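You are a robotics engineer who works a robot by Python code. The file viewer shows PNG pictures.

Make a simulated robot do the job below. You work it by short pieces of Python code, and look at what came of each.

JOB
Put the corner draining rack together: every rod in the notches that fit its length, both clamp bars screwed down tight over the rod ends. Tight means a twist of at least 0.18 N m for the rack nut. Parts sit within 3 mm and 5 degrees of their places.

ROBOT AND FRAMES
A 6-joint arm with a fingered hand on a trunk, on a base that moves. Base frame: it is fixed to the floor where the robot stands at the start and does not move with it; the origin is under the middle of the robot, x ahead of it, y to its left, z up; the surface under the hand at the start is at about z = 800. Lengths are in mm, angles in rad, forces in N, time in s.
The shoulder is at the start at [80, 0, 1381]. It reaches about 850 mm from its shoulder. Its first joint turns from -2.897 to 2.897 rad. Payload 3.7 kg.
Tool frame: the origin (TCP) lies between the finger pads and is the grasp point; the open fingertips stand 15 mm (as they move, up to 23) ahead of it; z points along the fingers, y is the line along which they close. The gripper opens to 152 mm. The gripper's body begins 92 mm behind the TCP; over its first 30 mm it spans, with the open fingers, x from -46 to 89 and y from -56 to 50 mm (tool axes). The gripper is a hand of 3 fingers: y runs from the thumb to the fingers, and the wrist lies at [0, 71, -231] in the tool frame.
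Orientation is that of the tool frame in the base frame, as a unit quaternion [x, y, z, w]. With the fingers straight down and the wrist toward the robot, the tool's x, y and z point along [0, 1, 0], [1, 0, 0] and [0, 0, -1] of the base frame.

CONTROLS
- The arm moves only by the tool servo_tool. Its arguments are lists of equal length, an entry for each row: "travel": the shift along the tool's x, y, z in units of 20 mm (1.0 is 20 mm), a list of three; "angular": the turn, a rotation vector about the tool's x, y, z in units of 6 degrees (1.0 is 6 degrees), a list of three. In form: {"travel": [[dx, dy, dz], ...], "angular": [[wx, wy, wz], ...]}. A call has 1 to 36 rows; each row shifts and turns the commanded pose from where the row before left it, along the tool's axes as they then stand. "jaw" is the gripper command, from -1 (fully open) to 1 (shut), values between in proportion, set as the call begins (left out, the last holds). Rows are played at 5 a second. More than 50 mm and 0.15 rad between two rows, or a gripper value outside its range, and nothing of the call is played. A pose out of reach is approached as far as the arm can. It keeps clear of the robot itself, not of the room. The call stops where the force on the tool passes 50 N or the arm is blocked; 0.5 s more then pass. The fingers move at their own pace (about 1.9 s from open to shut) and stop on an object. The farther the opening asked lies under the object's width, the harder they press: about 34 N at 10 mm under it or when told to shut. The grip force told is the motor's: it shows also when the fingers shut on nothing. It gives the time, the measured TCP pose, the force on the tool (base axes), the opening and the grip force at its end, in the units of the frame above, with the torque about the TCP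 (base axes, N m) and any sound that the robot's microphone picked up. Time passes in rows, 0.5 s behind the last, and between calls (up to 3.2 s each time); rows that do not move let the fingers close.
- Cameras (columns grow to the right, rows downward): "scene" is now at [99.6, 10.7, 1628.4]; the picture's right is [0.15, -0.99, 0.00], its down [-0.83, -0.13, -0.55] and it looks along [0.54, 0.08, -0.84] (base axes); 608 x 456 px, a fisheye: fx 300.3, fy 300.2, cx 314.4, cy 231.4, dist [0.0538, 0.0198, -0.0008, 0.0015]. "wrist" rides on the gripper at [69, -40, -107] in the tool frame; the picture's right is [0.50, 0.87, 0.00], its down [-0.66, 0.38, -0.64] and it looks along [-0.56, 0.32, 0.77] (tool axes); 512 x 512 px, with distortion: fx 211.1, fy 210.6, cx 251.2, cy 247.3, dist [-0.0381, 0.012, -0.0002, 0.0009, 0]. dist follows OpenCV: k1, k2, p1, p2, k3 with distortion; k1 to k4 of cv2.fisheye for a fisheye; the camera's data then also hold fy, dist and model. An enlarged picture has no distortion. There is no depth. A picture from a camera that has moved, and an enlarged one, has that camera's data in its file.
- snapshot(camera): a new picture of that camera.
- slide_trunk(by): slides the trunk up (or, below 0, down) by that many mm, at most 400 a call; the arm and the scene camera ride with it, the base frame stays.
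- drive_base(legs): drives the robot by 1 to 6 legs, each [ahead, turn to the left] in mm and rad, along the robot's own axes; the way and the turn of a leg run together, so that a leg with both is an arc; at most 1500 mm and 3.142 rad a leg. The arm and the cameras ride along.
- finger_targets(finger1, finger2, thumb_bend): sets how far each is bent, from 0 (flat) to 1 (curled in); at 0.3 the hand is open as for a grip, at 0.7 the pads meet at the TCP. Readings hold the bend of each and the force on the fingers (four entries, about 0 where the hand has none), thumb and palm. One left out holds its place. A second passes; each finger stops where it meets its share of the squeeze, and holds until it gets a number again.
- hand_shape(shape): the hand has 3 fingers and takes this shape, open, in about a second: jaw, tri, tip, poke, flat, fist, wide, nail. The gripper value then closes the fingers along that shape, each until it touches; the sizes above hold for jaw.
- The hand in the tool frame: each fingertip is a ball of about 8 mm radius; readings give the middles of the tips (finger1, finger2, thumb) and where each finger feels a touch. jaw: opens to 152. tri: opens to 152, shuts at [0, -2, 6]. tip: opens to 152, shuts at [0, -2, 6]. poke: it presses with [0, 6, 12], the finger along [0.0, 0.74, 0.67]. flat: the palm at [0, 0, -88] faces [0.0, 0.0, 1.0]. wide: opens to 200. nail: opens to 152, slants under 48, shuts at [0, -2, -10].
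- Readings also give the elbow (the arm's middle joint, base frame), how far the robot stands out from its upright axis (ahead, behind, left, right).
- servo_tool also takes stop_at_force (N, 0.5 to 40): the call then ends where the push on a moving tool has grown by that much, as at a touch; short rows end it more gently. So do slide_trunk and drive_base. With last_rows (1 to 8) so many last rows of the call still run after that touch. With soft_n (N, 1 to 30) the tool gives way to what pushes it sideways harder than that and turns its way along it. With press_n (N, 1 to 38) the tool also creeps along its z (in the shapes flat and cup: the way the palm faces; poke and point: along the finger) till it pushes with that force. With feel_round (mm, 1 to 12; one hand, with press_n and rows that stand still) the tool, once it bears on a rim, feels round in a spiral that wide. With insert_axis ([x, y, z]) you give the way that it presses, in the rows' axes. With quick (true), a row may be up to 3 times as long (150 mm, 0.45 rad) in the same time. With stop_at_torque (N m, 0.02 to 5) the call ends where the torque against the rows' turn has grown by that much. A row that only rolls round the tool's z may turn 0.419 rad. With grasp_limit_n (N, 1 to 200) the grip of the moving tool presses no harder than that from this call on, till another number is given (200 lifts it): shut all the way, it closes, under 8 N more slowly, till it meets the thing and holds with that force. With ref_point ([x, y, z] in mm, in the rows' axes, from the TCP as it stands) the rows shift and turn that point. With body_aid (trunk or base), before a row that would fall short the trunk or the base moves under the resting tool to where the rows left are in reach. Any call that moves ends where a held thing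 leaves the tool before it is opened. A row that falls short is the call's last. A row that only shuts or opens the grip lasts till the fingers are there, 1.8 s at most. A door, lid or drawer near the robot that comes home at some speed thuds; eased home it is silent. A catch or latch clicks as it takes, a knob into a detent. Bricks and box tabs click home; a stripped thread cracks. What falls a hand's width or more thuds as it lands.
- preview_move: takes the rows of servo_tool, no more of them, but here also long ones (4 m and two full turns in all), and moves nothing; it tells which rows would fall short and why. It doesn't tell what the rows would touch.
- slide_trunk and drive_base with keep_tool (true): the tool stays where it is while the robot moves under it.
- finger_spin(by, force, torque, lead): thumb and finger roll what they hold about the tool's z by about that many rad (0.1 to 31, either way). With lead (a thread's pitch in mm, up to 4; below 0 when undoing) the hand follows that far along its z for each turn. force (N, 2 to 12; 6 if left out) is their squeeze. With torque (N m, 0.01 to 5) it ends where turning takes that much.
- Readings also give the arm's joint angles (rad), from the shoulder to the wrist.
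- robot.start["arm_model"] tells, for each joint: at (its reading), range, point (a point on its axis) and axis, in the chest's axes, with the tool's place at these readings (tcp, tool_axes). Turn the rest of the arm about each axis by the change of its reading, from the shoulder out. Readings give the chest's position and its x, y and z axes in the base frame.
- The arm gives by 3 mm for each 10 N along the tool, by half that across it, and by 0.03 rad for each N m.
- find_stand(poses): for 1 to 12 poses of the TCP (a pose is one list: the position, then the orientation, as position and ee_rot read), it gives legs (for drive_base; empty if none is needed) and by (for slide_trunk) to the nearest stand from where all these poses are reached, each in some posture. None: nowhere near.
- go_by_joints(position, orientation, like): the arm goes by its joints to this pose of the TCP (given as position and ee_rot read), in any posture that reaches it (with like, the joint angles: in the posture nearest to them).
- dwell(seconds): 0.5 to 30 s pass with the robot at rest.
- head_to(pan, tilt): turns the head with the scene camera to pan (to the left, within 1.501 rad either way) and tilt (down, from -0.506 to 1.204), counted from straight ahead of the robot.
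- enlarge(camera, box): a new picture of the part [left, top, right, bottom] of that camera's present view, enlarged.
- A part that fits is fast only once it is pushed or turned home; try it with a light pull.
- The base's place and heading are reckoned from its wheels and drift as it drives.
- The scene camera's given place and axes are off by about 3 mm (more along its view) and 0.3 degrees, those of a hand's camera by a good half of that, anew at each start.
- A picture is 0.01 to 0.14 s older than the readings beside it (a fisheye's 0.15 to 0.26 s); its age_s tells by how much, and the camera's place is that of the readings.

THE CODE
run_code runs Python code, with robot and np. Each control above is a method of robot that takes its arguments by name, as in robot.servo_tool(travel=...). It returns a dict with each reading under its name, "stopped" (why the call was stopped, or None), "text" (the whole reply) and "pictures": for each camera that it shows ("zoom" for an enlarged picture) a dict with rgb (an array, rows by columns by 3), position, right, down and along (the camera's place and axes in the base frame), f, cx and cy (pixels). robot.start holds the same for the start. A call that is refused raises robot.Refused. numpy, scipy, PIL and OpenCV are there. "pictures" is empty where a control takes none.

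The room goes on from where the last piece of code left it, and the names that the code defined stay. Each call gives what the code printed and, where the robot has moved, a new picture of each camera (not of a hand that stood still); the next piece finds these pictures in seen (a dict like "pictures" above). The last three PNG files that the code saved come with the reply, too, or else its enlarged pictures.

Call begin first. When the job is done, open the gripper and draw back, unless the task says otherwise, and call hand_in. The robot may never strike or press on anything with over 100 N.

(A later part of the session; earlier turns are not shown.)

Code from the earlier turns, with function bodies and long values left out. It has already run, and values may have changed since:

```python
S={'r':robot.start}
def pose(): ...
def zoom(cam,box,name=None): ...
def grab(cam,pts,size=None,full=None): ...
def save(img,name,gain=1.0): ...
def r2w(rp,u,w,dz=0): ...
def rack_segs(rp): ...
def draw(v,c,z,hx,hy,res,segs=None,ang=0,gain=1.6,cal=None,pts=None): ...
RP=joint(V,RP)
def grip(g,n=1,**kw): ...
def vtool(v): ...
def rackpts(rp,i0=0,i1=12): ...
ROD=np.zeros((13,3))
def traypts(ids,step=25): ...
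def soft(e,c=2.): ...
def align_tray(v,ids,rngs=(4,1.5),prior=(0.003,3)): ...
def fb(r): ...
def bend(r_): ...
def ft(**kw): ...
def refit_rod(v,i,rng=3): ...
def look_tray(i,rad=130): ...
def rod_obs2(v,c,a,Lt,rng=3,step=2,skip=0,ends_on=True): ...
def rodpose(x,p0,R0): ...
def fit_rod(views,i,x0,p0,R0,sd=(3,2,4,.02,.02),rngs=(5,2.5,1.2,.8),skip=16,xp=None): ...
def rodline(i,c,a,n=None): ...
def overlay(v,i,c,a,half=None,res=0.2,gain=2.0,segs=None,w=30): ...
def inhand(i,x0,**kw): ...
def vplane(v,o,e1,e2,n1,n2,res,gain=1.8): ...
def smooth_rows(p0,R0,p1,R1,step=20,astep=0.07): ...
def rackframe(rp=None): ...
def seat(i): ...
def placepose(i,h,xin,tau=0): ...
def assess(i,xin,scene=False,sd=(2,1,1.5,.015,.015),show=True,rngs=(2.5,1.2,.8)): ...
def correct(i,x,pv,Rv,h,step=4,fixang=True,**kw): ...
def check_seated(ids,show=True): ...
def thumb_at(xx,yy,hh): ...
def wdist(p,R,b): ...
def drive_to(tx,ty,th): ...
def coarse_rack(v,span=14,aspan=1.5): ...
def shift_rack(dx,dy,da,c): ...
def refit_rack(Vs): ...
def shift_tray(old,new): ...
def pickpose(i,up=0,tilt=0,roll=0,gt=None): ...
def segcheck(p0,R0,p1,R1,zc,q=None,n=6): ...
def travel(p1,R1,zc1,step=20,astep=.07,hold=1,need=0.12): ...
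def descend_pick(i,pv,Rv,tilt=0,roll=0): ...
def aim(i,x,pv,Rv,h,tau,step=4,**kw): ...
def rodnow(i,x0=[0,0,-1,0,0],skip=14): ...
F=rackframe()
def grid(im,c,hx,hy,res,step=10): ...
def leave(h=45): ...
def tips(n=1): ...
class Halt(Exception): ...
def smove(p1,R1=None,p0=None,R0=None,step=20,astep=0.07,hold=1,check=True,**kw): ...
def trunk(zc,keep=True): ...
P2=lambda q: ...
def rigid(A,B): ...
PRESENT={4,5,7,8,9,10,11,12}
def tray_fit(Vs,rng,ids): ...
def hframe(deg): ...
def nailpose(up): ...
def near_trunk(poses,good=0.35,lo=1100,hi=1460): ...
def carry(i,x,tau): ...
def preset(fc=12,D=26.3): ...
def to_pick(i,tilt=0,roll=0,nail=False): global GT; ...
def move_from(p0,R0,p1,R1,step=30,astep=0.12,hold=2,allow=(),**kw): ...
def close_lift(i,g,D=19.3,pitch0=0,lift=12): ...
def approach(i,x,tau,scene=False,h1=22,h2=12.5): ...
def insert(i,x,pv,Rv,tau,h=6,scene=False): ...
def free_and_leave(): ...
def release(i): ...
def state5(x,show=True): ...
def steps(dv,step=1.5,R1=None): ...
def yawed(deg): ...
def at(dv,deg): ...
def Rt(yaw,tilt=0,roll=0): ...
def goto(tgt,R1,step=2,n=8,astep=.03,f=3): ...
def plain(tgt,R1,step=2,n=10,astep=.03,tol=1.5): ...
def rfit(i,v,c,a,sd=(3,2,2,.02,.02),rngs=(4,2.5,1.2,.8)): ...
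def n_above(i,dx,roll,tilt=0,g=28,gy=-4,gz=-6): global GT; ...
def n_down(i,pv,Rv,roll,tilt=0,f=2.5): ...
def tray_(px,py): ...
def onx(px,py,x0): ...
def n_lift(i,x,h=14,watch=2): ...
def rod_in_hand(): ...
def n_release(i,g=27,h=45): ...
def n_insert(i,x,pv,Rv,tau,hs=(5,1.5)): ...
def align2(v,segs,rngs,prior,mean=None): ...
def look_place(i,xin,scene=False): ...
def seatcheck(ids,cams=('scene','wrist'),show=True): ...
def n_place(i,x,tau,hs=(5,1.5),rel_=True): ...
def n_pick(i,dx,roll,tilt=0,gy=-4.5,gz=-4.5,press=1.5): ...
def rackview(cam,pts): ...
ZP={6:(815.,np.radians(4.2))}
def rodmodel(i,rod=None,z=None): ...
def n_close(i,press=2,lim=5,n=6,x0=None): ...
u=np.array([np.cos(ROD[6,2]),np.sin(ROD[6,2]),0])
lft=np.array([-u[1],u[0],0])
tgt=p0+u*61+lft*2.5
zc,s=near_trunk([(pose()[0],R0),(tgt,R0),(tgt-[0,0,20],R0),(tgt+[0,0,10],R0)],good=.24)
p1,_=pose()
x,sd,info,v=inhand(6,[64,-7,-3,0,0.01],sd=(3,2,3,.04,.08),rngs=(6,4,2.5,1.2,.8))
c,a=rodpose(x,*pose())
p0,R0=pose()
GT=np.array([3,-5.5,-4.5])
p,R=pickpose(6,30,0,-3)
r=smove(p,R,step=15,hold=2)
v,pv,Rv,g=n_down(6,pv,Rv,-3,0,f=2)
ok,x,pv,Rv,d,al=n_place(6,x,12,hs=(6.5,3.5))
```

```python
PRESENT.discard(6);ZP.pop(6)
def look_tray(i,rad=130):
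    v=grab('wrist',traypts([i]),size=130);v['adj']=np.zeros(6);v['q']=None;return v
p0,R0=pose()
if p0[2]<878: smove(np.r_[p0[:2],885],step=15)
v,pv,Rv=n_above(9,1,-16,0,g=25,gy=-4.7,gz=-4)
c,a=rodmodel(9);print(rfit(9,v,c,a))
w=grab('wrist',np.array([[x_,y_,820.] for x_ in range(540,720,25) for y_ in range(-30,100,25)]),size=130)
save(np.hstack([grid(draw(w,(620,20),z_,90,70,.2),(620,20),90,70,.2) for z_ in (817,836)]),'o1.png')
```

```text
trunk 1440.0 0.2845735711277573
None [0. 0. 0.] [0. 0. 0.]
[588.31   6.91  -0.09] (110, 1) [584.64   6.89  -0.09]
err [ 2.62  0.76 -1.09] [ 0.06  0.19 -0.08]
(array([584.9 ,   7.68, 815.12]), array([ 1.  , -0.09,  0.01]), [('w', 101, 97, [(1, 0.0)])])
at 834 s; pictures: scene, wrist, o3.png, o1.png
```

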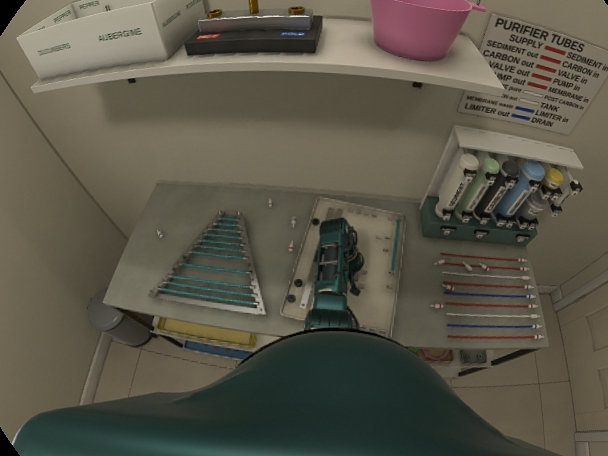

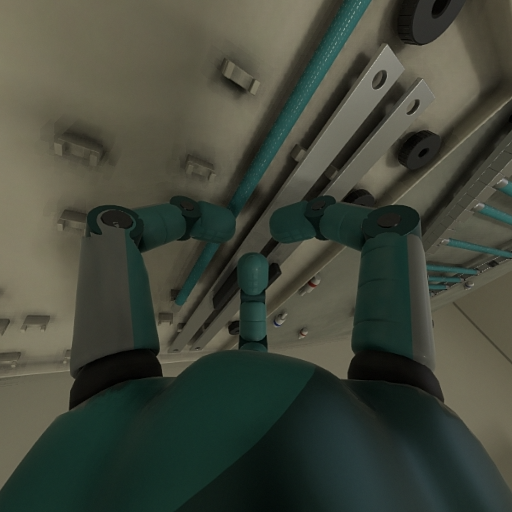

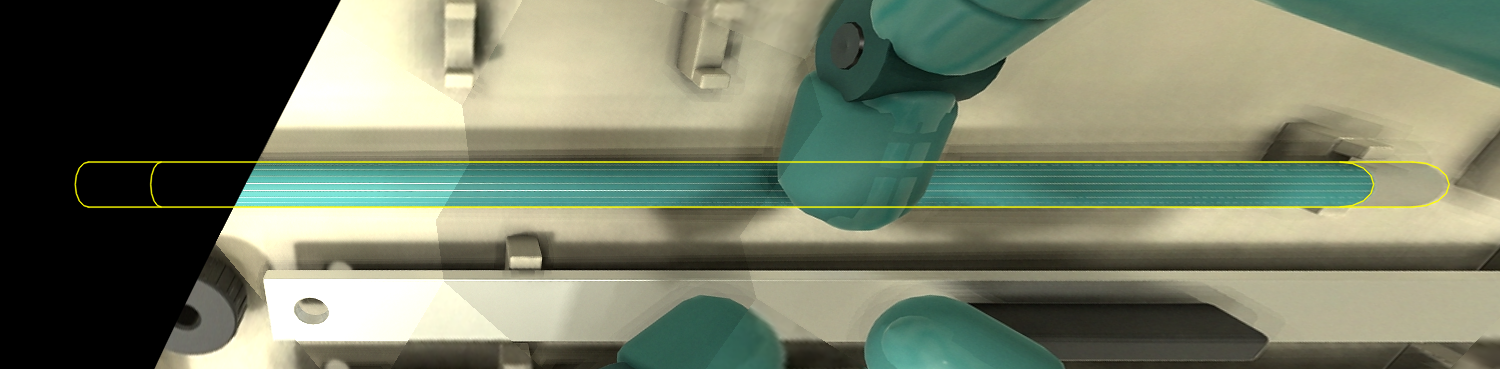

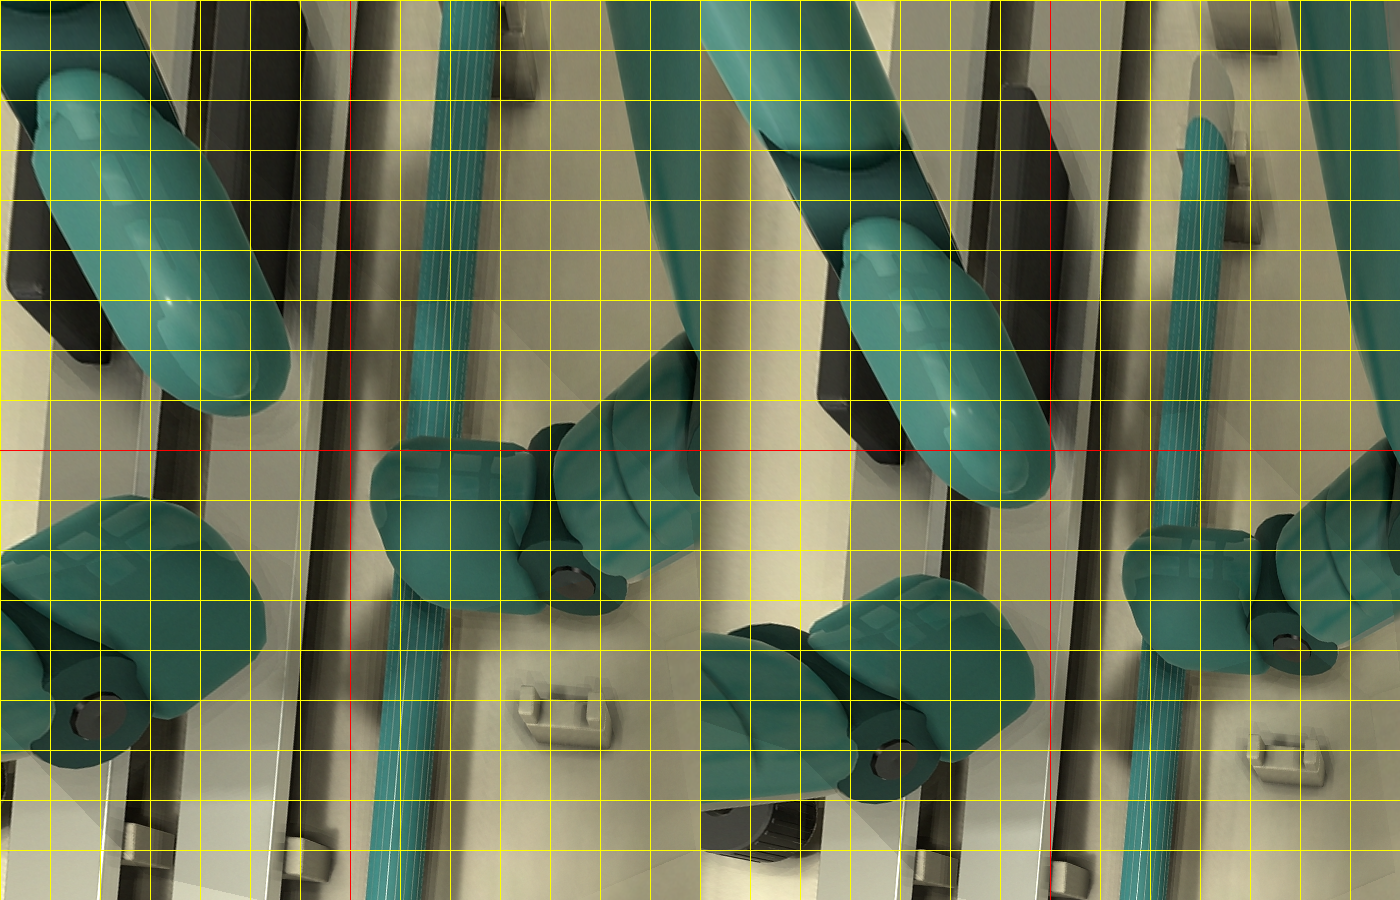

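```python
ZP[9]=(815.6,0.);refit_rod(v,9,3);print(ROD[9]);GT=np.array([1.,-4.7,-4.2])
v,pv,Rv,g=n_down(9,pv,Rv,-16,0,f=2)
xg,sd,info,_=inhand(9,np.r_[g,0,0],sd=(3,2,3,.01,.01),rngs=(4,2.5,1.2,.8));print(xg,info)
assert xg[2]<-2.7 and g[2]<-2.7
x=n_close(9,press=0,x0=[GT[0],-6,-4,0,0])
x=n_lift(9,x,h=14,watch=2)
```

```text
[586.4    7.27  -0.09]
None err at +13 [-1.73  0.27  1.51] [-0.37 -0.4   0.02]
gap=23.9 ff=0.0 F=[0.06, 0.07, -0.07] fingers=[0.0, 0.1, 0.0, 0.1, 0.0, 0.0] tips=[[18.5, 10.1, -9.3], [-18.1, 9.2, -9.8], [0.4, -21.4, -11.0]] touch=None
None rod centre in tool [ 0.9  -4.35 -3.2 ] wanted [ 1.  -4.7 -4.2]
[ 3.05 -4.3  -5.01 -0.   -0.  ] [('w', 91, 85, [(-1, 0.0)])]
None [591.3, 12.4, 814.1] gap=7.5 ff=4.8 F=[0.34, 1.59, 1.15] fingers=[6.5, 5.9, 0.1, 0.1, 6.9, 0.1] tips=[[7.2, 4.6, -9.7], [-6.9, 4.3, -10.2], [0.1, -16.9, -9.5]] touch=[[6.3, -1.0, -9.1], [-4.5, -1.1, -9.2], [-0.3, -11.3, -7.9]]
inhand [ 2.17 -5.71 -4.34] [0.01 0.24] [('w', 88, 88, [(-1, 0.0)])]
[590.2, 11.4, 826.6] gap=7.1 ff=5.5 F=[-0.9, 0.0, -0.3] fingers=[5.7, 6.6, 0.0, 0.0, 7.0, 0.0] tips=[[7.2, 4.6, -9.7], [-6.9, 4.3, -10.2], [0.1, -16.9, -9.5]] touch=[[3.6, 1.7, -7.5], [-4.3, -0.5, -6.7], [0.6, -12.1, -8.1]]
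840.7 inhand [ 2.52 -6.36 -4.47] [-0.13  1.4 ] [('w', 104, 102, [(-1, 0.0)])]
843.7 inhand [ 2.7  -6.51 -4.97] [-0.18  1.19] [('w', 103, 103, [(-1, 0.0)])]
gap=7.1 ff=4.9 F=[-0.03, -0.05, -0.65] fingers=[5.6, 6.6, 0.0, 0.0, 7.0, 0.0] tips=[[7.2, 4.6, -9.7], [-6.9, 4.3, -10.2], [0.1, -16.9, -9.5]] touch=[[3.8, 1.1, -8.1], [-3.6, -0.1, -7.1], [0.5, -12.1, -8.3]]
at 844 s; pictures: scene, wrist, o2.png
```

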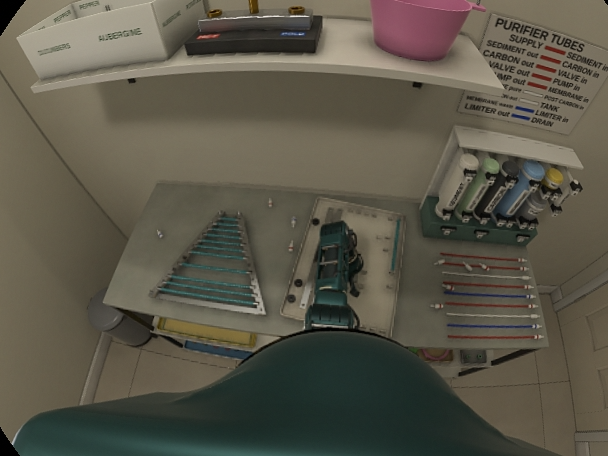

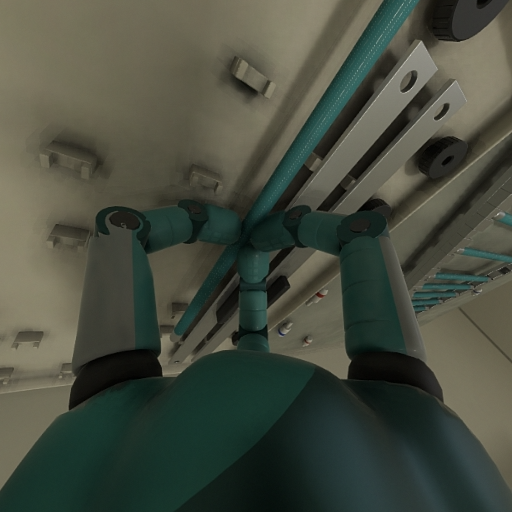

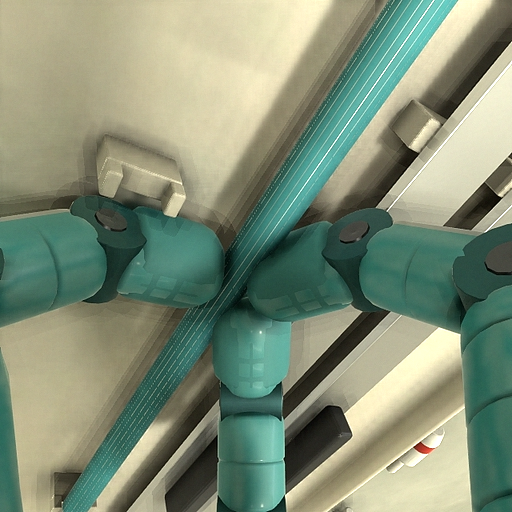

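```python
x=carry(9,x,2)
x,pv,Rv,d,al,vs=approach(9,x,2,scene=True,h2=14)
ok,x,pv,Rv,d,al=n_insert(9,x,pv,Rv,2,hs=(9.5,7.3));print(ok)
```

```text
up [589.8, 13.6, 887.9] gap=7.1 ff=5.1 F=[0.9, -0.5, -0.3] fingers=[6.7, 7.1, 0.0, 0.0, 7.9, 0.0] tips=[[7.2, 4.6, -9.7], [-6.9, 4.3, -10.2], [0.1, -16.9, -9.5]] touch=[[3.6, -1.4, -6.2], [-4.3, -1.7, -5.8], [0.3, -12.4, -7.6]]
   held? [ 2.98 -6.81 -4.38] [-0.11  2.85] [('w', 103, 101, [(-1, 0.0)])]
trunk 1340.0 0.4670651391917201
t=855.6 pos=[531.0, 399.0, 884.8] q=[0.728, -0.686, 0.013, -0.013] F=[0.7, -0.1, -1.1] T=[0.03, -0.02, 0.0] gap=7.1 ff=4.9 stop=None gap=7.1 ff=4.9 F=[0.7, -0.1, -1.1] fingers=[6.5, 6.9, 0.0, 0.0, 7.5, 0.1] tips=[[7.2, 4.6, -9.7], [-6.9, 4.3, -10.2], [0.1, -16.9, -9.5]] touch=[[3.4, -1.3, -5.5], [-4.4, -1.2, -6.6], [-0.8, -12.5, -7.3]]
inhand [ 4.9  -7.18 -4.95] [-0.03  2.91] [1.98 0.64 2.44] [('w', 62, 62, [(-1, 0.0)])]
q [(20, 0.033, [0.3, -0.1, 0.3]), (71, 0.091, [2.3, 3.3, 1.4])] inhand [ 2.49 -6.76 -3.64] [-0.02  3.01] sd [0.14 0.04 0.09] [('w', 96, 96, [(-1, 0.03)]), ('s', 61, 51, [(1, -0.04)])]
  rod vs seat: along -3.36 toward robot 1.76 height 20.69 | right end: near 1.25 h 20.96 | left end: near 2.28 h 20.41
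q [(17, 0.077, [1.0, 0.1, -1.0]), (76, 0.109, [2.2, 3.9, 1.5])] inhand [ 1.97 -6.58 -3.14] [0.03 3.15] sd [0.14 0.04 0.09] [('w', 99, 99, [(-1, 0.03)]), ('s', 60, 54, [(-1, -2.86), (1, 0.0)])]
  rod vs seat: along 0.45 toward robot -0.22 height 12.78 | right end: near -0.53 h 12.54 | left end: near 0.09 h 13.01
gap=7.1 ff=5.2 F=[-0.22, -0.28, -0.74] fingers=[6.5, 6.8, 0.0, 0.0, 7.5, 0.1] tips=[[7.2, 4.6, -9.7], [-6.9, 4.3, -10.2], [0.1, -16.9, -9.5]] touch=[[3.4, -1.3, -5.4], [-4.7, -1.7, -6.0], [0.3, -11.9, -7.3]]
q [(17, 0.06, [1.4, 0.0, -0.3]), (76, 0.099, [2.1, 3.8, 1.5])] inhand [ 2.05 -6.49 -2.87] [0.08 3.26] sd [0.14 0.04 0.09] [('w', 97, 97, [(-1, 0.01)]), ('s', 60, 56, [(1, -0.01)])]
  rod vs seat: along 0.23 toward robot -0.60 height 9.74 | right end: near -0.67 h 9.35 | left end: near -0.53 h 10.13
gap=7.1 ff=4.9 F=[0.21, -0.25, -0.55] fingers=[6.6, 6.8, 0.0, 0.1, 7.5, 0.0] tips=[[7.2, 4.6, -9.7], [-6.9, 4.3, -10.2], [0.1, -16.9, -9.5]] touch=[[4.0, -0.5, -6.2], [-3.7, -1.6, -6.0], [-0.2, -12.1, -6.5]]
q [(18, 0.06, [1.1, -0.4, 0.2]), (74, 0.1, [2.1, 3.8, 1.4])] inhand [ 2.33 -6.63 -3.29] [0.03 3.15] sd [0.14 0.04 0.09] [('w', 98, 98, [(-1, 0.02)]), ('s', 61, 56, [(1, -0.02)])]
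  rod vs seat: along 0.32 toward robot -0.14 height 7.82 | right end: near -0.38 h 7.74 | left end: near 0.10 h 7.90
True
at 861 s; pictures: scene, wrist, o3.png, o1.png
```

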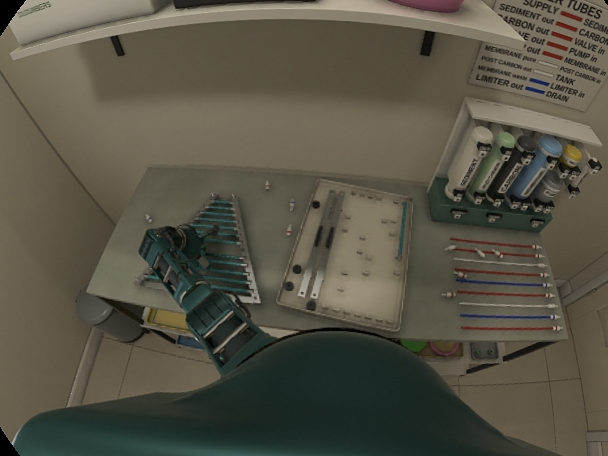

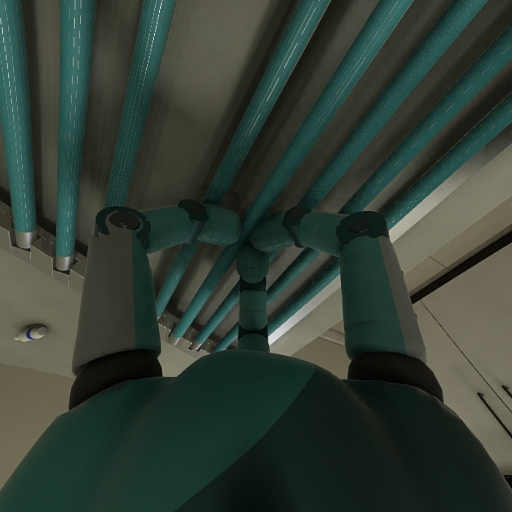

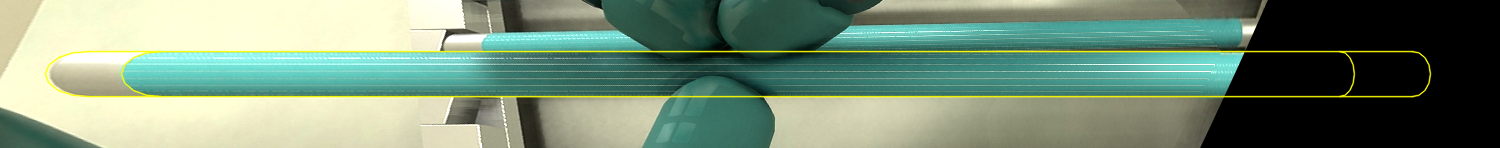

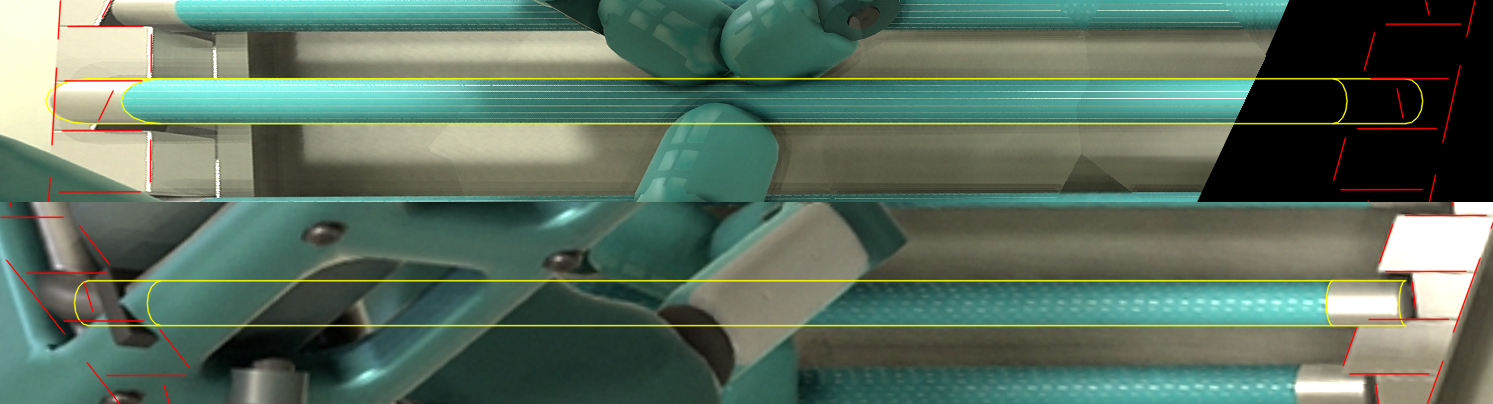

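```python
r=n_release(9,g=17,h=60);vs=seatcheck([9]);PRESENT.discard(9)
p0,R0=pose()
if p0[2]<878: smove(np.r_[p0[:2],885],step=15)
v,pv,Rv=n_above(7,22,13,0,g=25,gy=-4.7,gz=-3.8)
c,a=rodmodel(7);print(rfit(7,v,c,a))
w=grab('wrist',np.array([[x_,y_,817.] for x_ in range(680,820,25) for y_ in range(-240,-130,25)]),size=130)
save(grid(draw(w,(750,-185),817,80,60,.16),(750,-185),80,60,.16),'o2.png')
```

```text
open gap=17.7 ff=0.0 F=[-0.09, 0.05, -0.02] fingers=[0.0, 0.6, 0.1, 0.0, 0.0, 0.0] tips=[[16.1, 9.3, -10.7], [-15.2, 9.2, -9.8], [0.0, -15.9, -9.9]] touch=[None, [-14.9, 13.9, -2.4], None]
up [521.9, 400.6, 835.8] gap=16.9 ff=0.0 F=[0.1, -0.3, -0.4] fingers=[0.0, 0.1, 0.0, 0.0, 0.0, 0.0] tips=[[13.9, 7.1, -9.7], [-15.2, 9.2, -9.8], [0.0, -15.9, -9.9]] touch=None
[(73, 0.096, [2.3, 3.7, 1.1]), (35, 0.047, [0.0, 0.9, -0.6])]
rod 9 offset [ 0.78 -0.09 -0.53] end heights [0.58 0.48] [('s', 92, 85, [(-1, -0.64), (1, 0.08)]), ('w', 117, 113, [(-1, 0.04)])]
trunk 1200.0 0.24581513482307277
None [0. 0. 0.] [0. 0. 0.]
[ 753.19 -188.71   -0.09] (118, 2) [ 752.83 -188.77   -0.09]
err [-1.94 -0.32 -0.04] [ 0.24 -0.21 -0.14]
(array([ 753.03, -188.8 ,  816.47]), array([ 1.  , -0.09, -0.  ]), [('w', 132, 132, [(-1, 0.0), (1, -0.0)])])
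at 875 s; pictures: scene, wrist, o1.png, o3.png, o2.png
```

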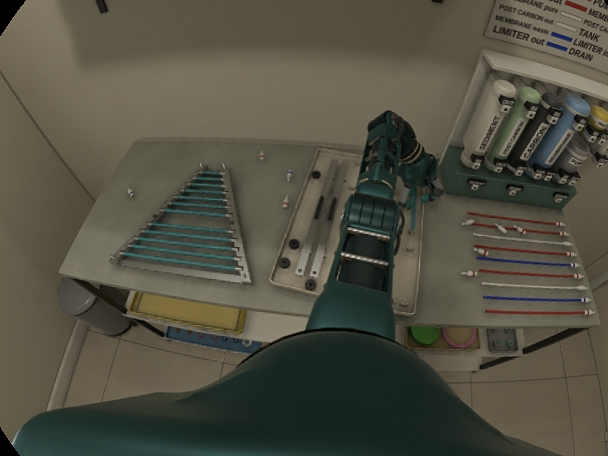

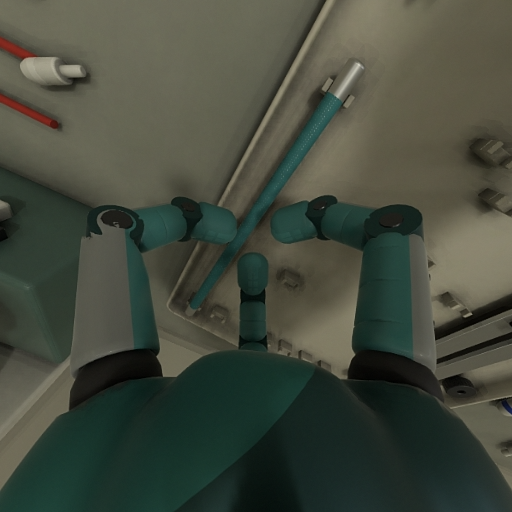

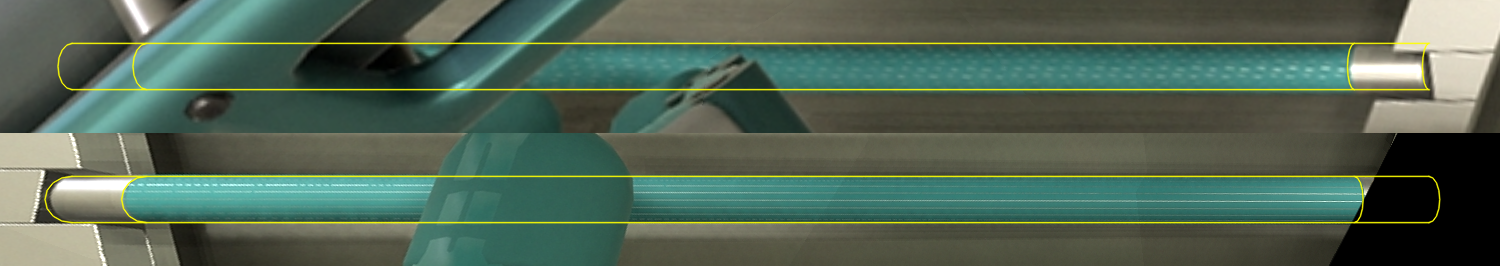

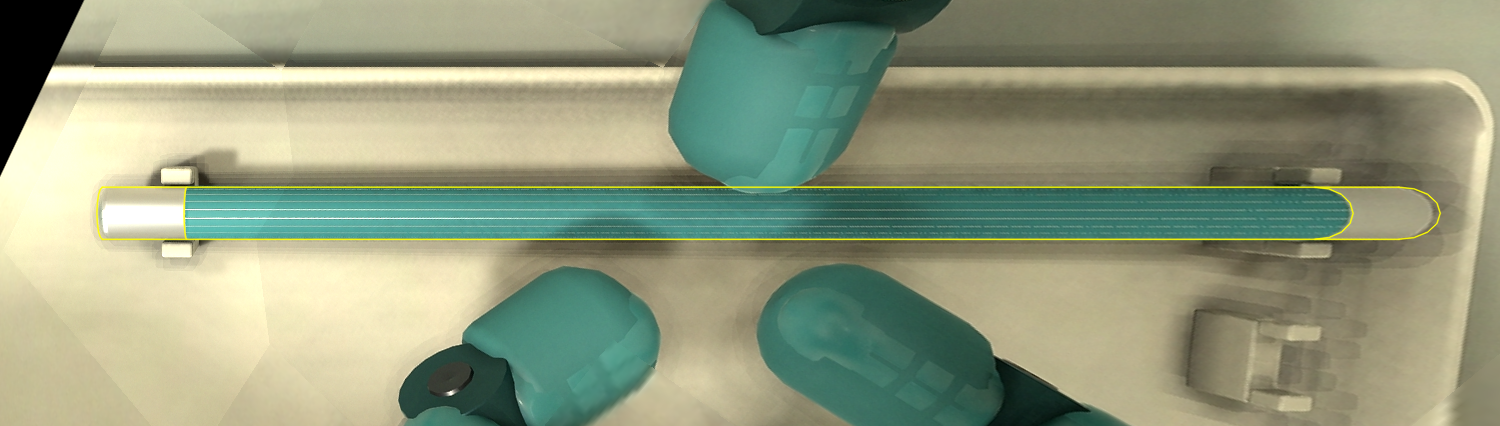

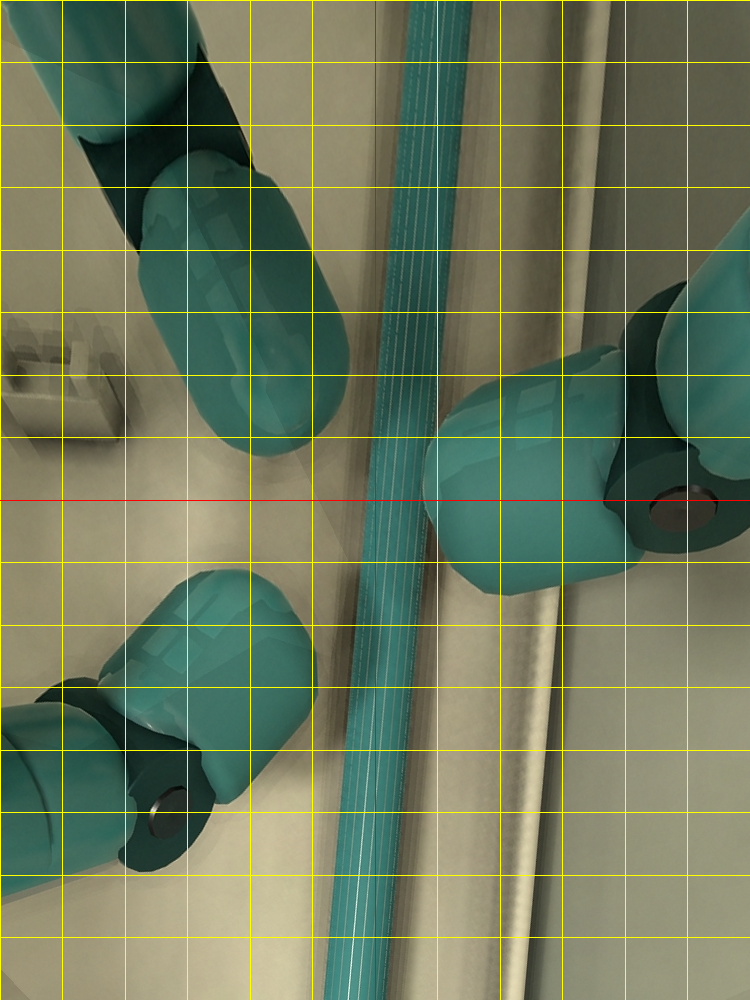

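```python
GT=np.array([-23,-4.7,-3.9])
v,pv,Rv,g=n_down(7,pv,Rv,13,0,f=2)
xg,sd,info,_=inhand(7,np.r_[g,0,0],sd=(3,2,3,.01,.01),rngs=(4,2.5,1.2,.8));print(xg,info)
assert xg[2]<-2.7
x=n_close(7,press=0,x0=[GT[0],-6,-4,0,0])
```

```text
None err at +13 [0.31 0.41 1.  ] [-0.41  0.26  0.41]
STOP stopped in row 6: the force on the tool changed by as much as was aske [731.2, -184.1, 811.6]
gap=25.2 ff=0.0 F=[-1.36, 0.9, 1.28] fingers=[0.1, 1.4, 0.0, 0.1, 0.0, 0.0] tips=[[18.7, 11.2, -9.6], [-17.0, 10.3, -10.4], [0.2, -19.5, -9.8]] touch=[None, [-44.6, 17.5, -11.3], None]
None rod centre in tool [-23.35  -4.9   -3.04] wanted [-23.   -4.7  -3.9]
[-23.21  -4.87  -2.93  -0.    -0.  ] [('w', 112, 111, [(-1, 0.0), (1, -0.0)])]
None [731.0, -182.4, 812.7] gap=7.6 ff=5.1 F=[0.06, 0.94, 0.4] fingers=[6.4, 6.6, 0.0, 0.0, 7.1, 0.0] tips=[[7.3, 3.2, -9.1], [-7.7, 4.4, -10.2], [-0.6, -16.6, -9.9]] touch=[[3.8, -0.5, -6.0], [-3.5, -0.5, -6.8], [-0.5, -11.6, -6.5]]
inhand [-22.87  -6.2   -3.32] [-0.13 -0.4 ] [('w', 102, 92, [(-1, 0.0), (1, -0.0)])]
at 881 s; pictures: scene, wrist, o2.png
```

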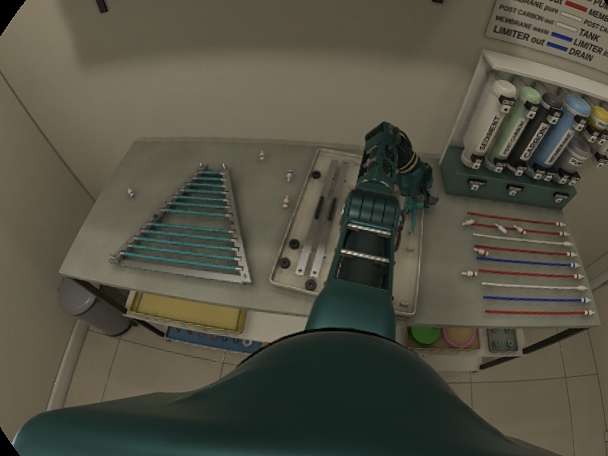

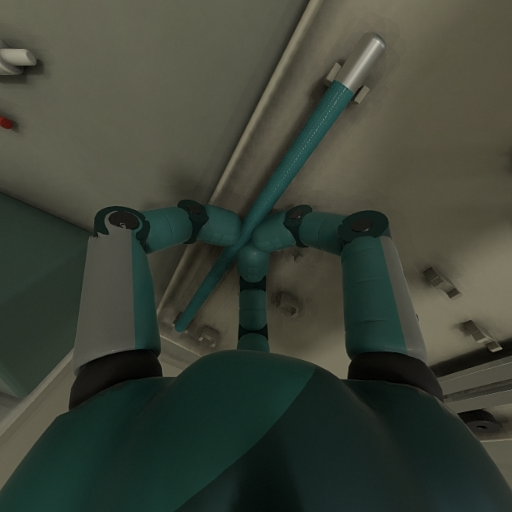

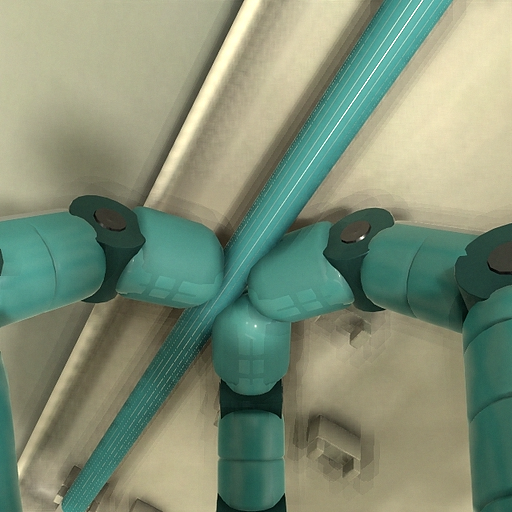

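```python
p0,R0=pose();u=np.array([np.cos(ROD[7,2]),np.sin(ROD[7,2]),0])
r=move_from(p0,R0,p0-u*9.5+[0,0,.5],R0,step=2,stop_at_force=3);print(r['position'],fb(r))
r=grip(21,3);print(fb(r))
xg,sd,info,_=inhand(7,x,sd=(3,2,3,.01,.01),rngs=(4,2.5,1.2,.8));print(xg,info)
p1,_=pose();tg=p1+u*9.5+R0@np.array([0,xg[1]+5,xg[2]+3.8]);r=move_from(p1,R0,tg,R0,step=2,stop_at_force=2);print(r['position'],fb(r))
xg,sd,info,_=inhand(7,xg+[9,0,0,0,0],sd=(3,2,3,.01,.01),rngs=(4,2.5,1.2,.8));print(xg,info)
assert xg[2]<-2.6
x=n_close(7,press=0,x0=[xg[0],-6,-4,0,0])
x=n_lift(7,x,h=18,watch=2)
```

```text
[721.3, -181.9, 812.6] gap=7.5 ff=4.8 F=[0.59, 2.2, 0.14] fingers=[6.7, 6.5, 0.0, 0.0, 7.0, 0.0] tips=[[7.3, 3.2, -9.1], [-7.7, 4.4, -10.2], [-0.6, -16.6, -9.9]] touch=[[4.1, -0.4, -7.0], [-4.5, -1.0, -7.1], [0.1, -11.6, -7.3]]
gap=21.5 ff=0.1 F=[0.23, 0.65, -0.14] fingers=[0.0, 0.0, 0.0, 0.0, 0.0, 0.1] tips=[[15.9, 9.1, -10.5], [-16.9, 10.1, -10.1], [-0.4, -19.4, -10.2]] touch=None
[-23.12  -4.82  -3.32  -0.    -0.  ] [('w', 110, 108, [(-1, 0.0), (1, -0.0)])]
[731.3, -183.6, 811.5] gap=21.6 ff=0.0 F=[-0.17, 0.14, -0.01] fingers=[0.0, 0.1, 0.0, 0.1, 0.1, 0.1] tips=[[15.9, 9.1, -10.5], [-16.9, 10.1, -10.1], [-0.4, -19.4, -10.2]] touch=None
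[-13.13  -5.31  -3.5   -0.    -0.  ] [('w', 113, 111, [(-1, 0.0), (1, 0.0)])]
None [731.3, -183.8, 811.8] gap=7.6 ff=5.0 F=[0.13, 0.61, 0.26] fingers=[6.6, 6.2, 0.0, 0.0, 5.0, 0.0] tips=[[6.2, 3.8, -10.1], [-6.9, 3.5, -10.0], [0.4, -17.1, -9.6]] touch=[[4.3, 2.1, -6.1], [-3.6, 2.0, -5.5], [-0.2, -11.8, -6.8]]
inhand [-13.12  -5.78  -3.14] [-0.08 -0.18] [('w', 106, 99, [(-1, 0.0), (1, -0.0)])]
[730.7, -184.7, 830.0] gap=7.2 ff=4.7 F=[0.4, 0.4, -0.4] fingers=[6.5, 6.5, 0.1, 0.0, 5.0, 0.0] tips=[[6.2, 3.8, -10.1], [-6.9, 3.5, -10.0], [0.2, -16.6, -8.8]] touch=[[2.7, 1.6, -5.5], [-3.1, 2.1, -4.6], [-0.2, -11.3, -6.8]]
888.5 inhand [-13.66  -6.3   -3.68] [-0.49 -1.69] [('w', 106, 104, [(-1, 0.0), (1, -0.0)])]
891.5 inhand [-13.74  -6.36  -3.86] [-0.52 -1.82] [('w', 106, 102, [(-1, 0.0), (1, -0.0)])]
gap=7.2 ff=5.0 F=[0.07, 0.01, -0.44] fingers=[6.5, 6.4, 0.0, 0.1, 5.0, 0.1] tips=[[6.2, 3.8, -10.1], [-6.9, 3.5, -10.0], [0.2, -16.6, -8.8]] touch=[[3.4, 1.5, -5.2], [-2.6, 2.0, -4.0], [-0.3, -12.6, -7.5]]
at 892 s; pictures: scene, wrist, o2.png
```

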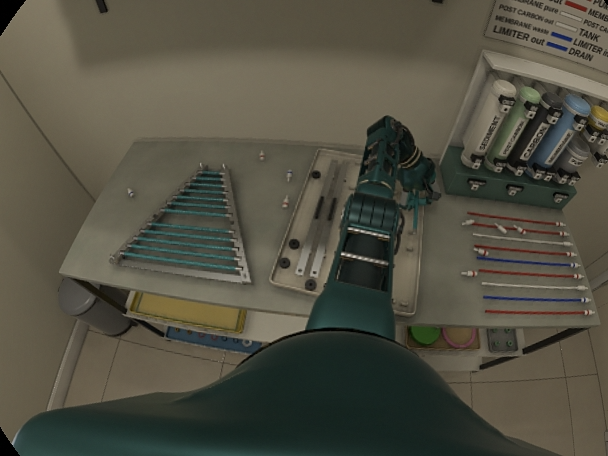

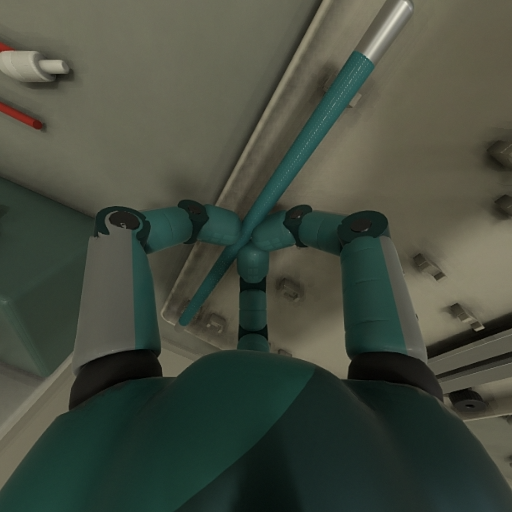

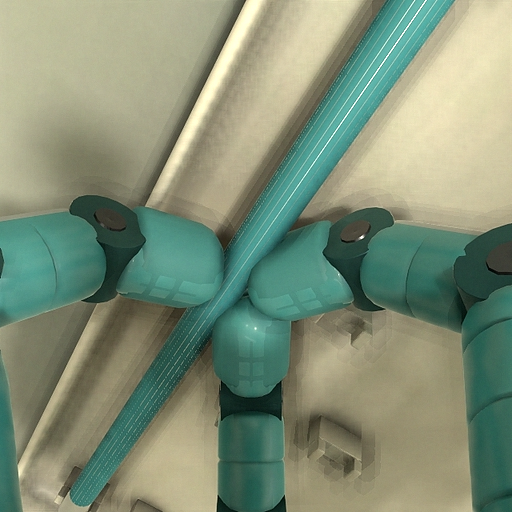

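```python
x=carry(7,x,2)
x,pv,Rv,d,al,vs=approach(7,x,2,scene=True,h2=14)
ok,x,pv,Rv,d,al=n_insert(7,x,pv,Rv,2,hs=(9.5,7.3));print(ok)
if ok and abs(d[0])<1.1:
    r=n_release(7,g=17,h=60);vs=seatcheck([6,7,8])
```

```text
up [731.1, -185.3, 887.6] gap=7.2 ff=5.4 F=[-0.5, 0.3, -0.1] fingers=[6.5, 6.5, 0.0, 0.1, 4.9, 0.0] tips=[[6.2, 3.8, -10.1], [-6.9, 3.5, -10.0], [0.2, -16.6, -8.8]] touch=[[2.4, 2.1, -5.3], [-3.0, 1.2, -4.9], [-0.5, -12.3, -6.7]]
   held? [-13.84  -6.45  -4.03] [-0.57 -2.01] [('w', 103, 103, [(-1, 0.0), (1, -0.0)])]
trunk 1199.1 0.404586780301319
t=901.4 pos=[577.4, 403.0, 885.5] q=[0.727, -0.686, 0.012, -0.016] F=[-0.2, 0.2, 0.1] T=[-0.01, 0.0, -0.02] gap=7.3 ff=5.1 stop=None gap=7.3 ff=5.1 F=[-0.2, 0.2, 0.1] fingers=[6.2, 6.6, 0.1, 0.0, 6.2, 0.0] tips=[[6.2, 3.8, -10.1], [-6.9, 3.5, -10.0], [-0.4, -17.1, -9.7]] touch=[[2.2, 0.8, -4.1], [-2.6, 1.0, -3.1], [-1.5, -12.1, -5.3]]
inhand [-12.35  -8.15  -6.31] [-0.57 -5.63] [2.19 0.6  2.05] [('w', 79, 70, [(-1, 0.0)])]
q [(13, 0.033, [-0.1, 1.2, -0.9]), (84, 0.108, [2.5, 4.1, 1.0])] inhand [-7.65 -8.03 -6.13] [-0.11 -4.11] sd [1.15 0.06 0.19] [('w', 91, 67, [(-1, 0.01)]), ('s', 3, 2, [])]
  rod vs seat: along 2.02 toward robot 0.22 height 21.82 | right end: near 0.27 h 19.15 | left end: near 0.18 h 24.50
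q [(25, 0.028, [1.1, -0.1, -0.2]), (83, 0.098, [2.4, 4.8, 1.7])] inhand [-6.77 -8.1  -6.48] [-0.07 -4.04] sd [1.45 0.11 0.36] [('w', 88, 58, [(-1, 0.0)]), ('s', 1, 1, [])]
  rod vs seat: along 3.17 toward robot -0.56 height 15.62 | right end: near -0.55 h 14.79 | left end: near -0.57 h 16.44
q [(24, 0.032, [1.2, -0.6, 0.5]), (83, 0.088, [2.5, 4.5, 1.3])] inhand [-8.77 -6.99 -2.61] [ 0.32 -2.59] sd [1.16 0.08 0.31] [('w', 97, 92, [(-1, -0.01)]), ('s', 38, 32, [])]
  rod vs seat: along -2.49 toward robot 1.27 height 9.84 | right end: near 2.06 h 6.68 | left end: near 0.48 h 13.00
q [(25, 0.059, [0.0, 0.6, 0.3]), (81, 0.09, [2.7, 4.4, 1.7])] inhand [-13.26  -6.55  -1.04] [ 0.11 -3.14] sd [0.09 0.04 0.07] [('w', 99, 99, [(-1, 0.01), (1, -0.09)]), ('s', 41, 41, [(1, 0.48)])]
  rod vs seat: along -4.53 toward robot 0.23 height 12.53 | right end: near 0.59 h 13.60 | left end: near -0.12 h 11.46
gap=7.3 ff=4.5 F=[-0.18, 0.43, -0.4] fingers=[6.2, 6.7, 0.0, 0.1, 6.3, 0.1] tips=[[6.2, 3.8, -10.1], [-6.9, 3.5, -10.0], [-0.4, -17.1, -9.7]] touch=[[1.2, 1.6, -3.9], [-2.6, 0.5, -3.2], [-1.0, -12.4, -4.8]]
q [(27, 0.049, [1.3, -0.4, 0.1]), (81, 0.095, [2.3, 4.6, 1.5])] inhand [-13.29  -6.6   -1.1 ] [ 0.11 -3.18] sd [0.08 0.04 0.07] [('w', 94, 88, [(-1, 0.01), (1, -0.08)]), ('s', 41, 38, [(1, 0.48)])]
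  rod vs seat: along 1.06 toward robot -0.13 height 9.70 | right end: near -0.71 h 10.96 | left end: near 0.46 h 8.43
gap=7.3 ff=4.9 F=[-0.05, -0.13, -0.47] fingers=[6.4, 6.7, 0.0, 0.0, 6.1, 0.0] tips=[[6.2, 3.8, -10.1], [-6.9, 3.5, -10.0], [-0.4, -17.1, -9.7]] touch=[[2.4, 1.0, -3.5], [-3.5, 0.6, -2.6], [-1.1, -11.5, -6.3]]
q [(24, 0.037, [0.8, -0.8, -0.6]), (82, 0.096, [2.6, 4.8, 1.7])] inhand [-12.72  -6.65  -1.29] [ 0.12 -3.11] sd [0.13 0.04 0.08] [('w', 98, 92, [(-1, -0.0)]), ('s', 41, 38, [(1, 0.01)])]
  rod vs seat: along 0.06 toward robot -0.41 height 6.74 | right end: near 0.12 h 5.71 | left end: near -0.94 h 7.77
True
open gap=17.7 ff=0.0 F=[0.19, 0.0, 0.14] fingers=[0.1, 0.1, 0.0, 0.0, 0.0, 0.0] tips=[[15.1, 8.1, -10.3], [-15.3, 9.1, -9.9], [-0.4, -17.1, -9.7]] touch=None
up [574.3, 388.8, 835.6] gap=17.7 ff=0.2 F=[0.1, 0.4, -0.5] fingers=[0.0, 0.0, 0.0, 0.1, 0.1, 0.1] tips=[[15.1, 8.1, -10.3], [-15.3, 9.1, -9.9], [-0.4, -17.1, -9.7]] touch=None
[(77, 0.1, [2.1, 4.3, 0.9]), (28, 0.071, [1.5, -1.7, -0.3])]
rod 6 offset [-0.67  0.41 -0.52] end heights [0.43 0.6 ] [('s', 60, 54, [(1, 0.26)]), ('w', 96, 96, [(-1, 0.01), (1, -0.08)])]
rod 7 offset [ 0.08  1.07 -0.42] end heights [0.35 0.5 ] [('s', 72, 68, [(1, 0.22)]), ('w', 107, 106, [(-1, 0.02), (1, -0.08)])]
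rod 8 offset [-0.53  0.48 -0.3 ] end heights [0.19 0.4 ] [('s', 53, 49, [(1, 0.26)]), ('w', 127, 126, [(-1, 0.02), (1, -0.1)])]
at 913 s; pictures: scene, wrist, o3.png, o1.png
```

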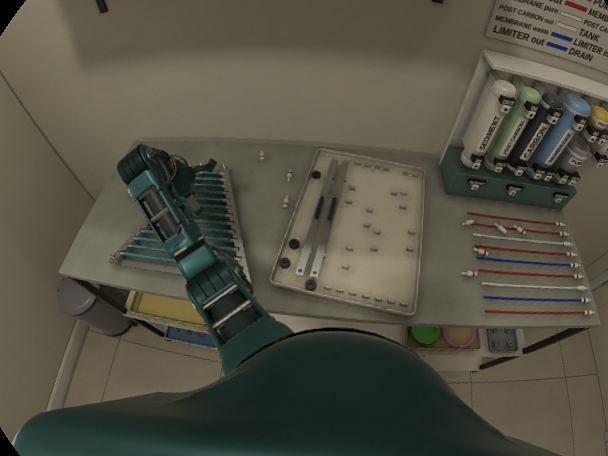

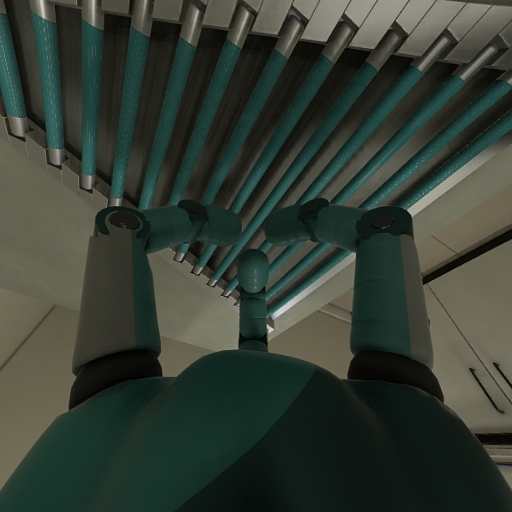

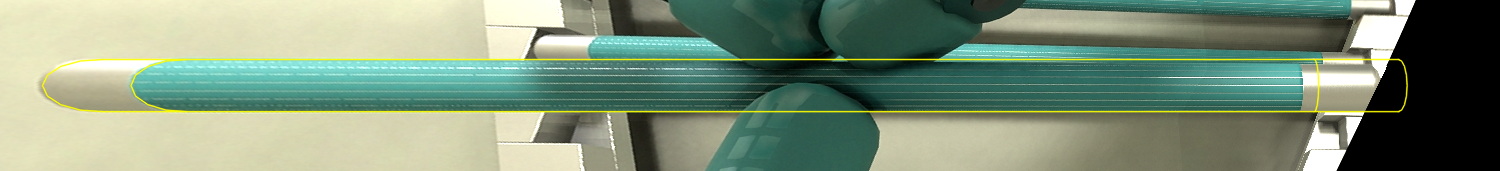

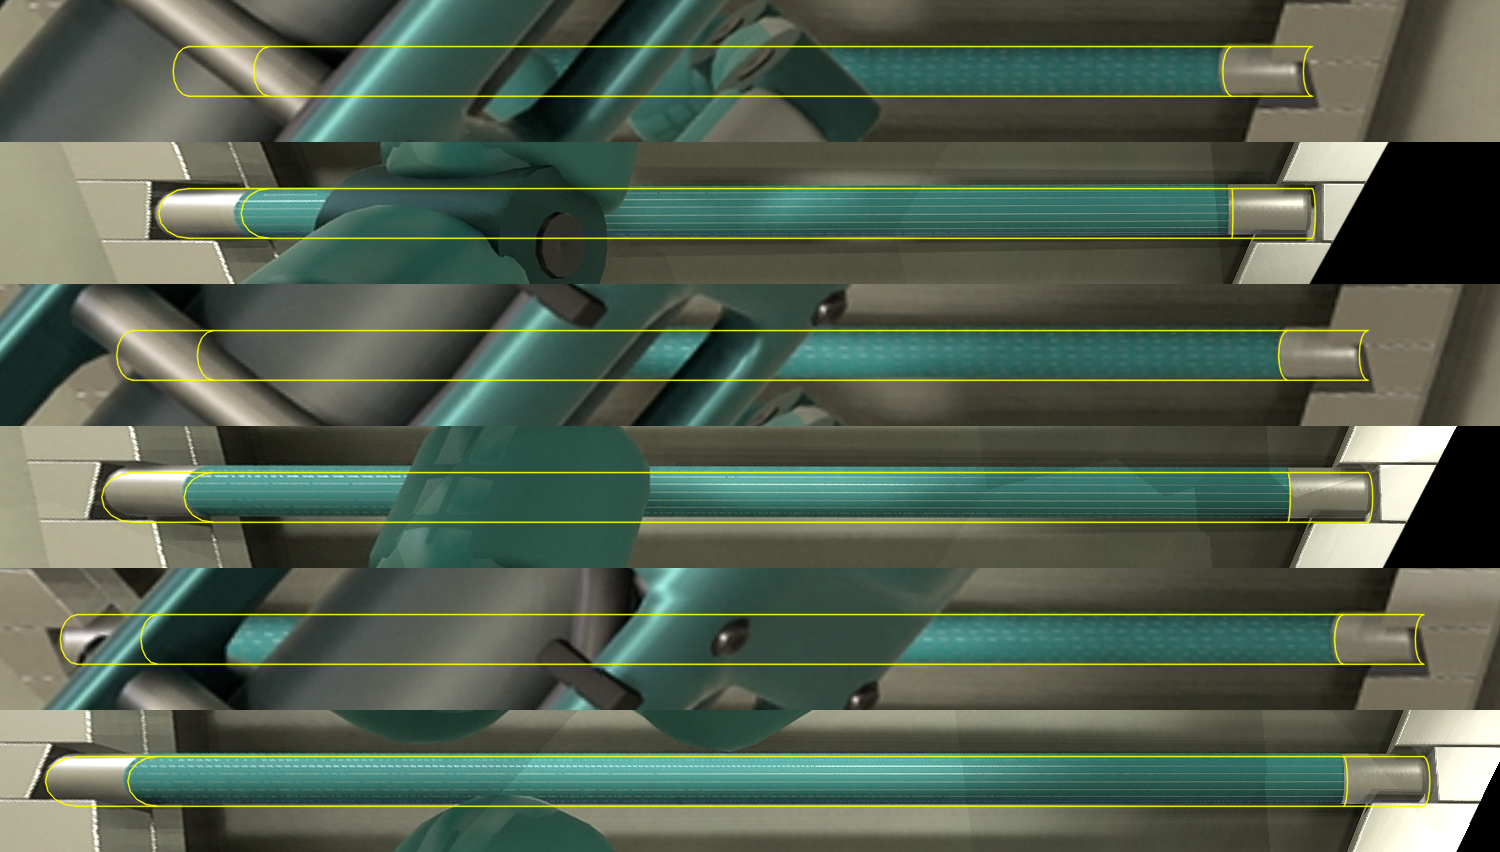

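```python
PRESENT.discard(7)
p0,R0=pose()
r=travel(np.array([640,400,940.]),rackframe(),1260,step=20,hold=2)
pts=np.r_[rackpts(RP),r2w(RP,[21,21,-321,-321],[37,-37,188,-188],10)]
VA=rackview('wrist',pts);print(VA['q'])
r=travel(np.array([665,52,930.]),Rt(85),1330,step=30,hold=2)
VB=rackview('scene',pts);print(VB['q'])
F=rackframe()
for i in range(13):
    xx,sdv,info=fit_rod([VB],i,np.zeros(5),seat(i),F,sd=(2,.7,1.5,.006,.015),rngs=(2.5,1.2,.8),skip=0);print(i,xx[:3],np.degrees(xx[3:]),info)
segs,_=rack_segs(RP)
save(draw(VB,r2w(RP,-150,0),RP[3],190,220,.35,ang=RP[2],gain=1.8),'o1.png')
save(draw(VA,r2w(RP,-150,0),RP[3],190,220,.35,ang=RP[2],gain=1.8),'o2.png')
```

```text
(89, 0.053, [0.2, -0.9, -0.6])
Traceback (most recent call last):
  File "code146", line 6, in <module>
    r=travel(np.array([665,52,930.]),Rt(85),1330,step=30,hold=2)
  File "code49", line 33, in travel
    if sc_<=0.04: raise RuntimeError(f'no way {opts} {max(opts2)}')
                  ^^^^^^^^^^^^^^^^^^^^^^^^^^^^^^^^^^^^^^^^^^^^^^^^^
RuntimeError: no way [(np.float64(-0.04512433003348757), 0), (np.float64(-0.10829654419176547), 1), (np.float64(-0.04512433003348572), 0.5), (np.float64(-0.04512433003347643), 0.25), (np.float64(-0.04655296961359715), 0.75)] (np.float64(-0.0451243300335894), 1295.5, 0, 0.7)
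at 917 s; pictures: scene, wrist, 2670_zoom.png, 2671_zoom.png, 2672_zoom.png
```

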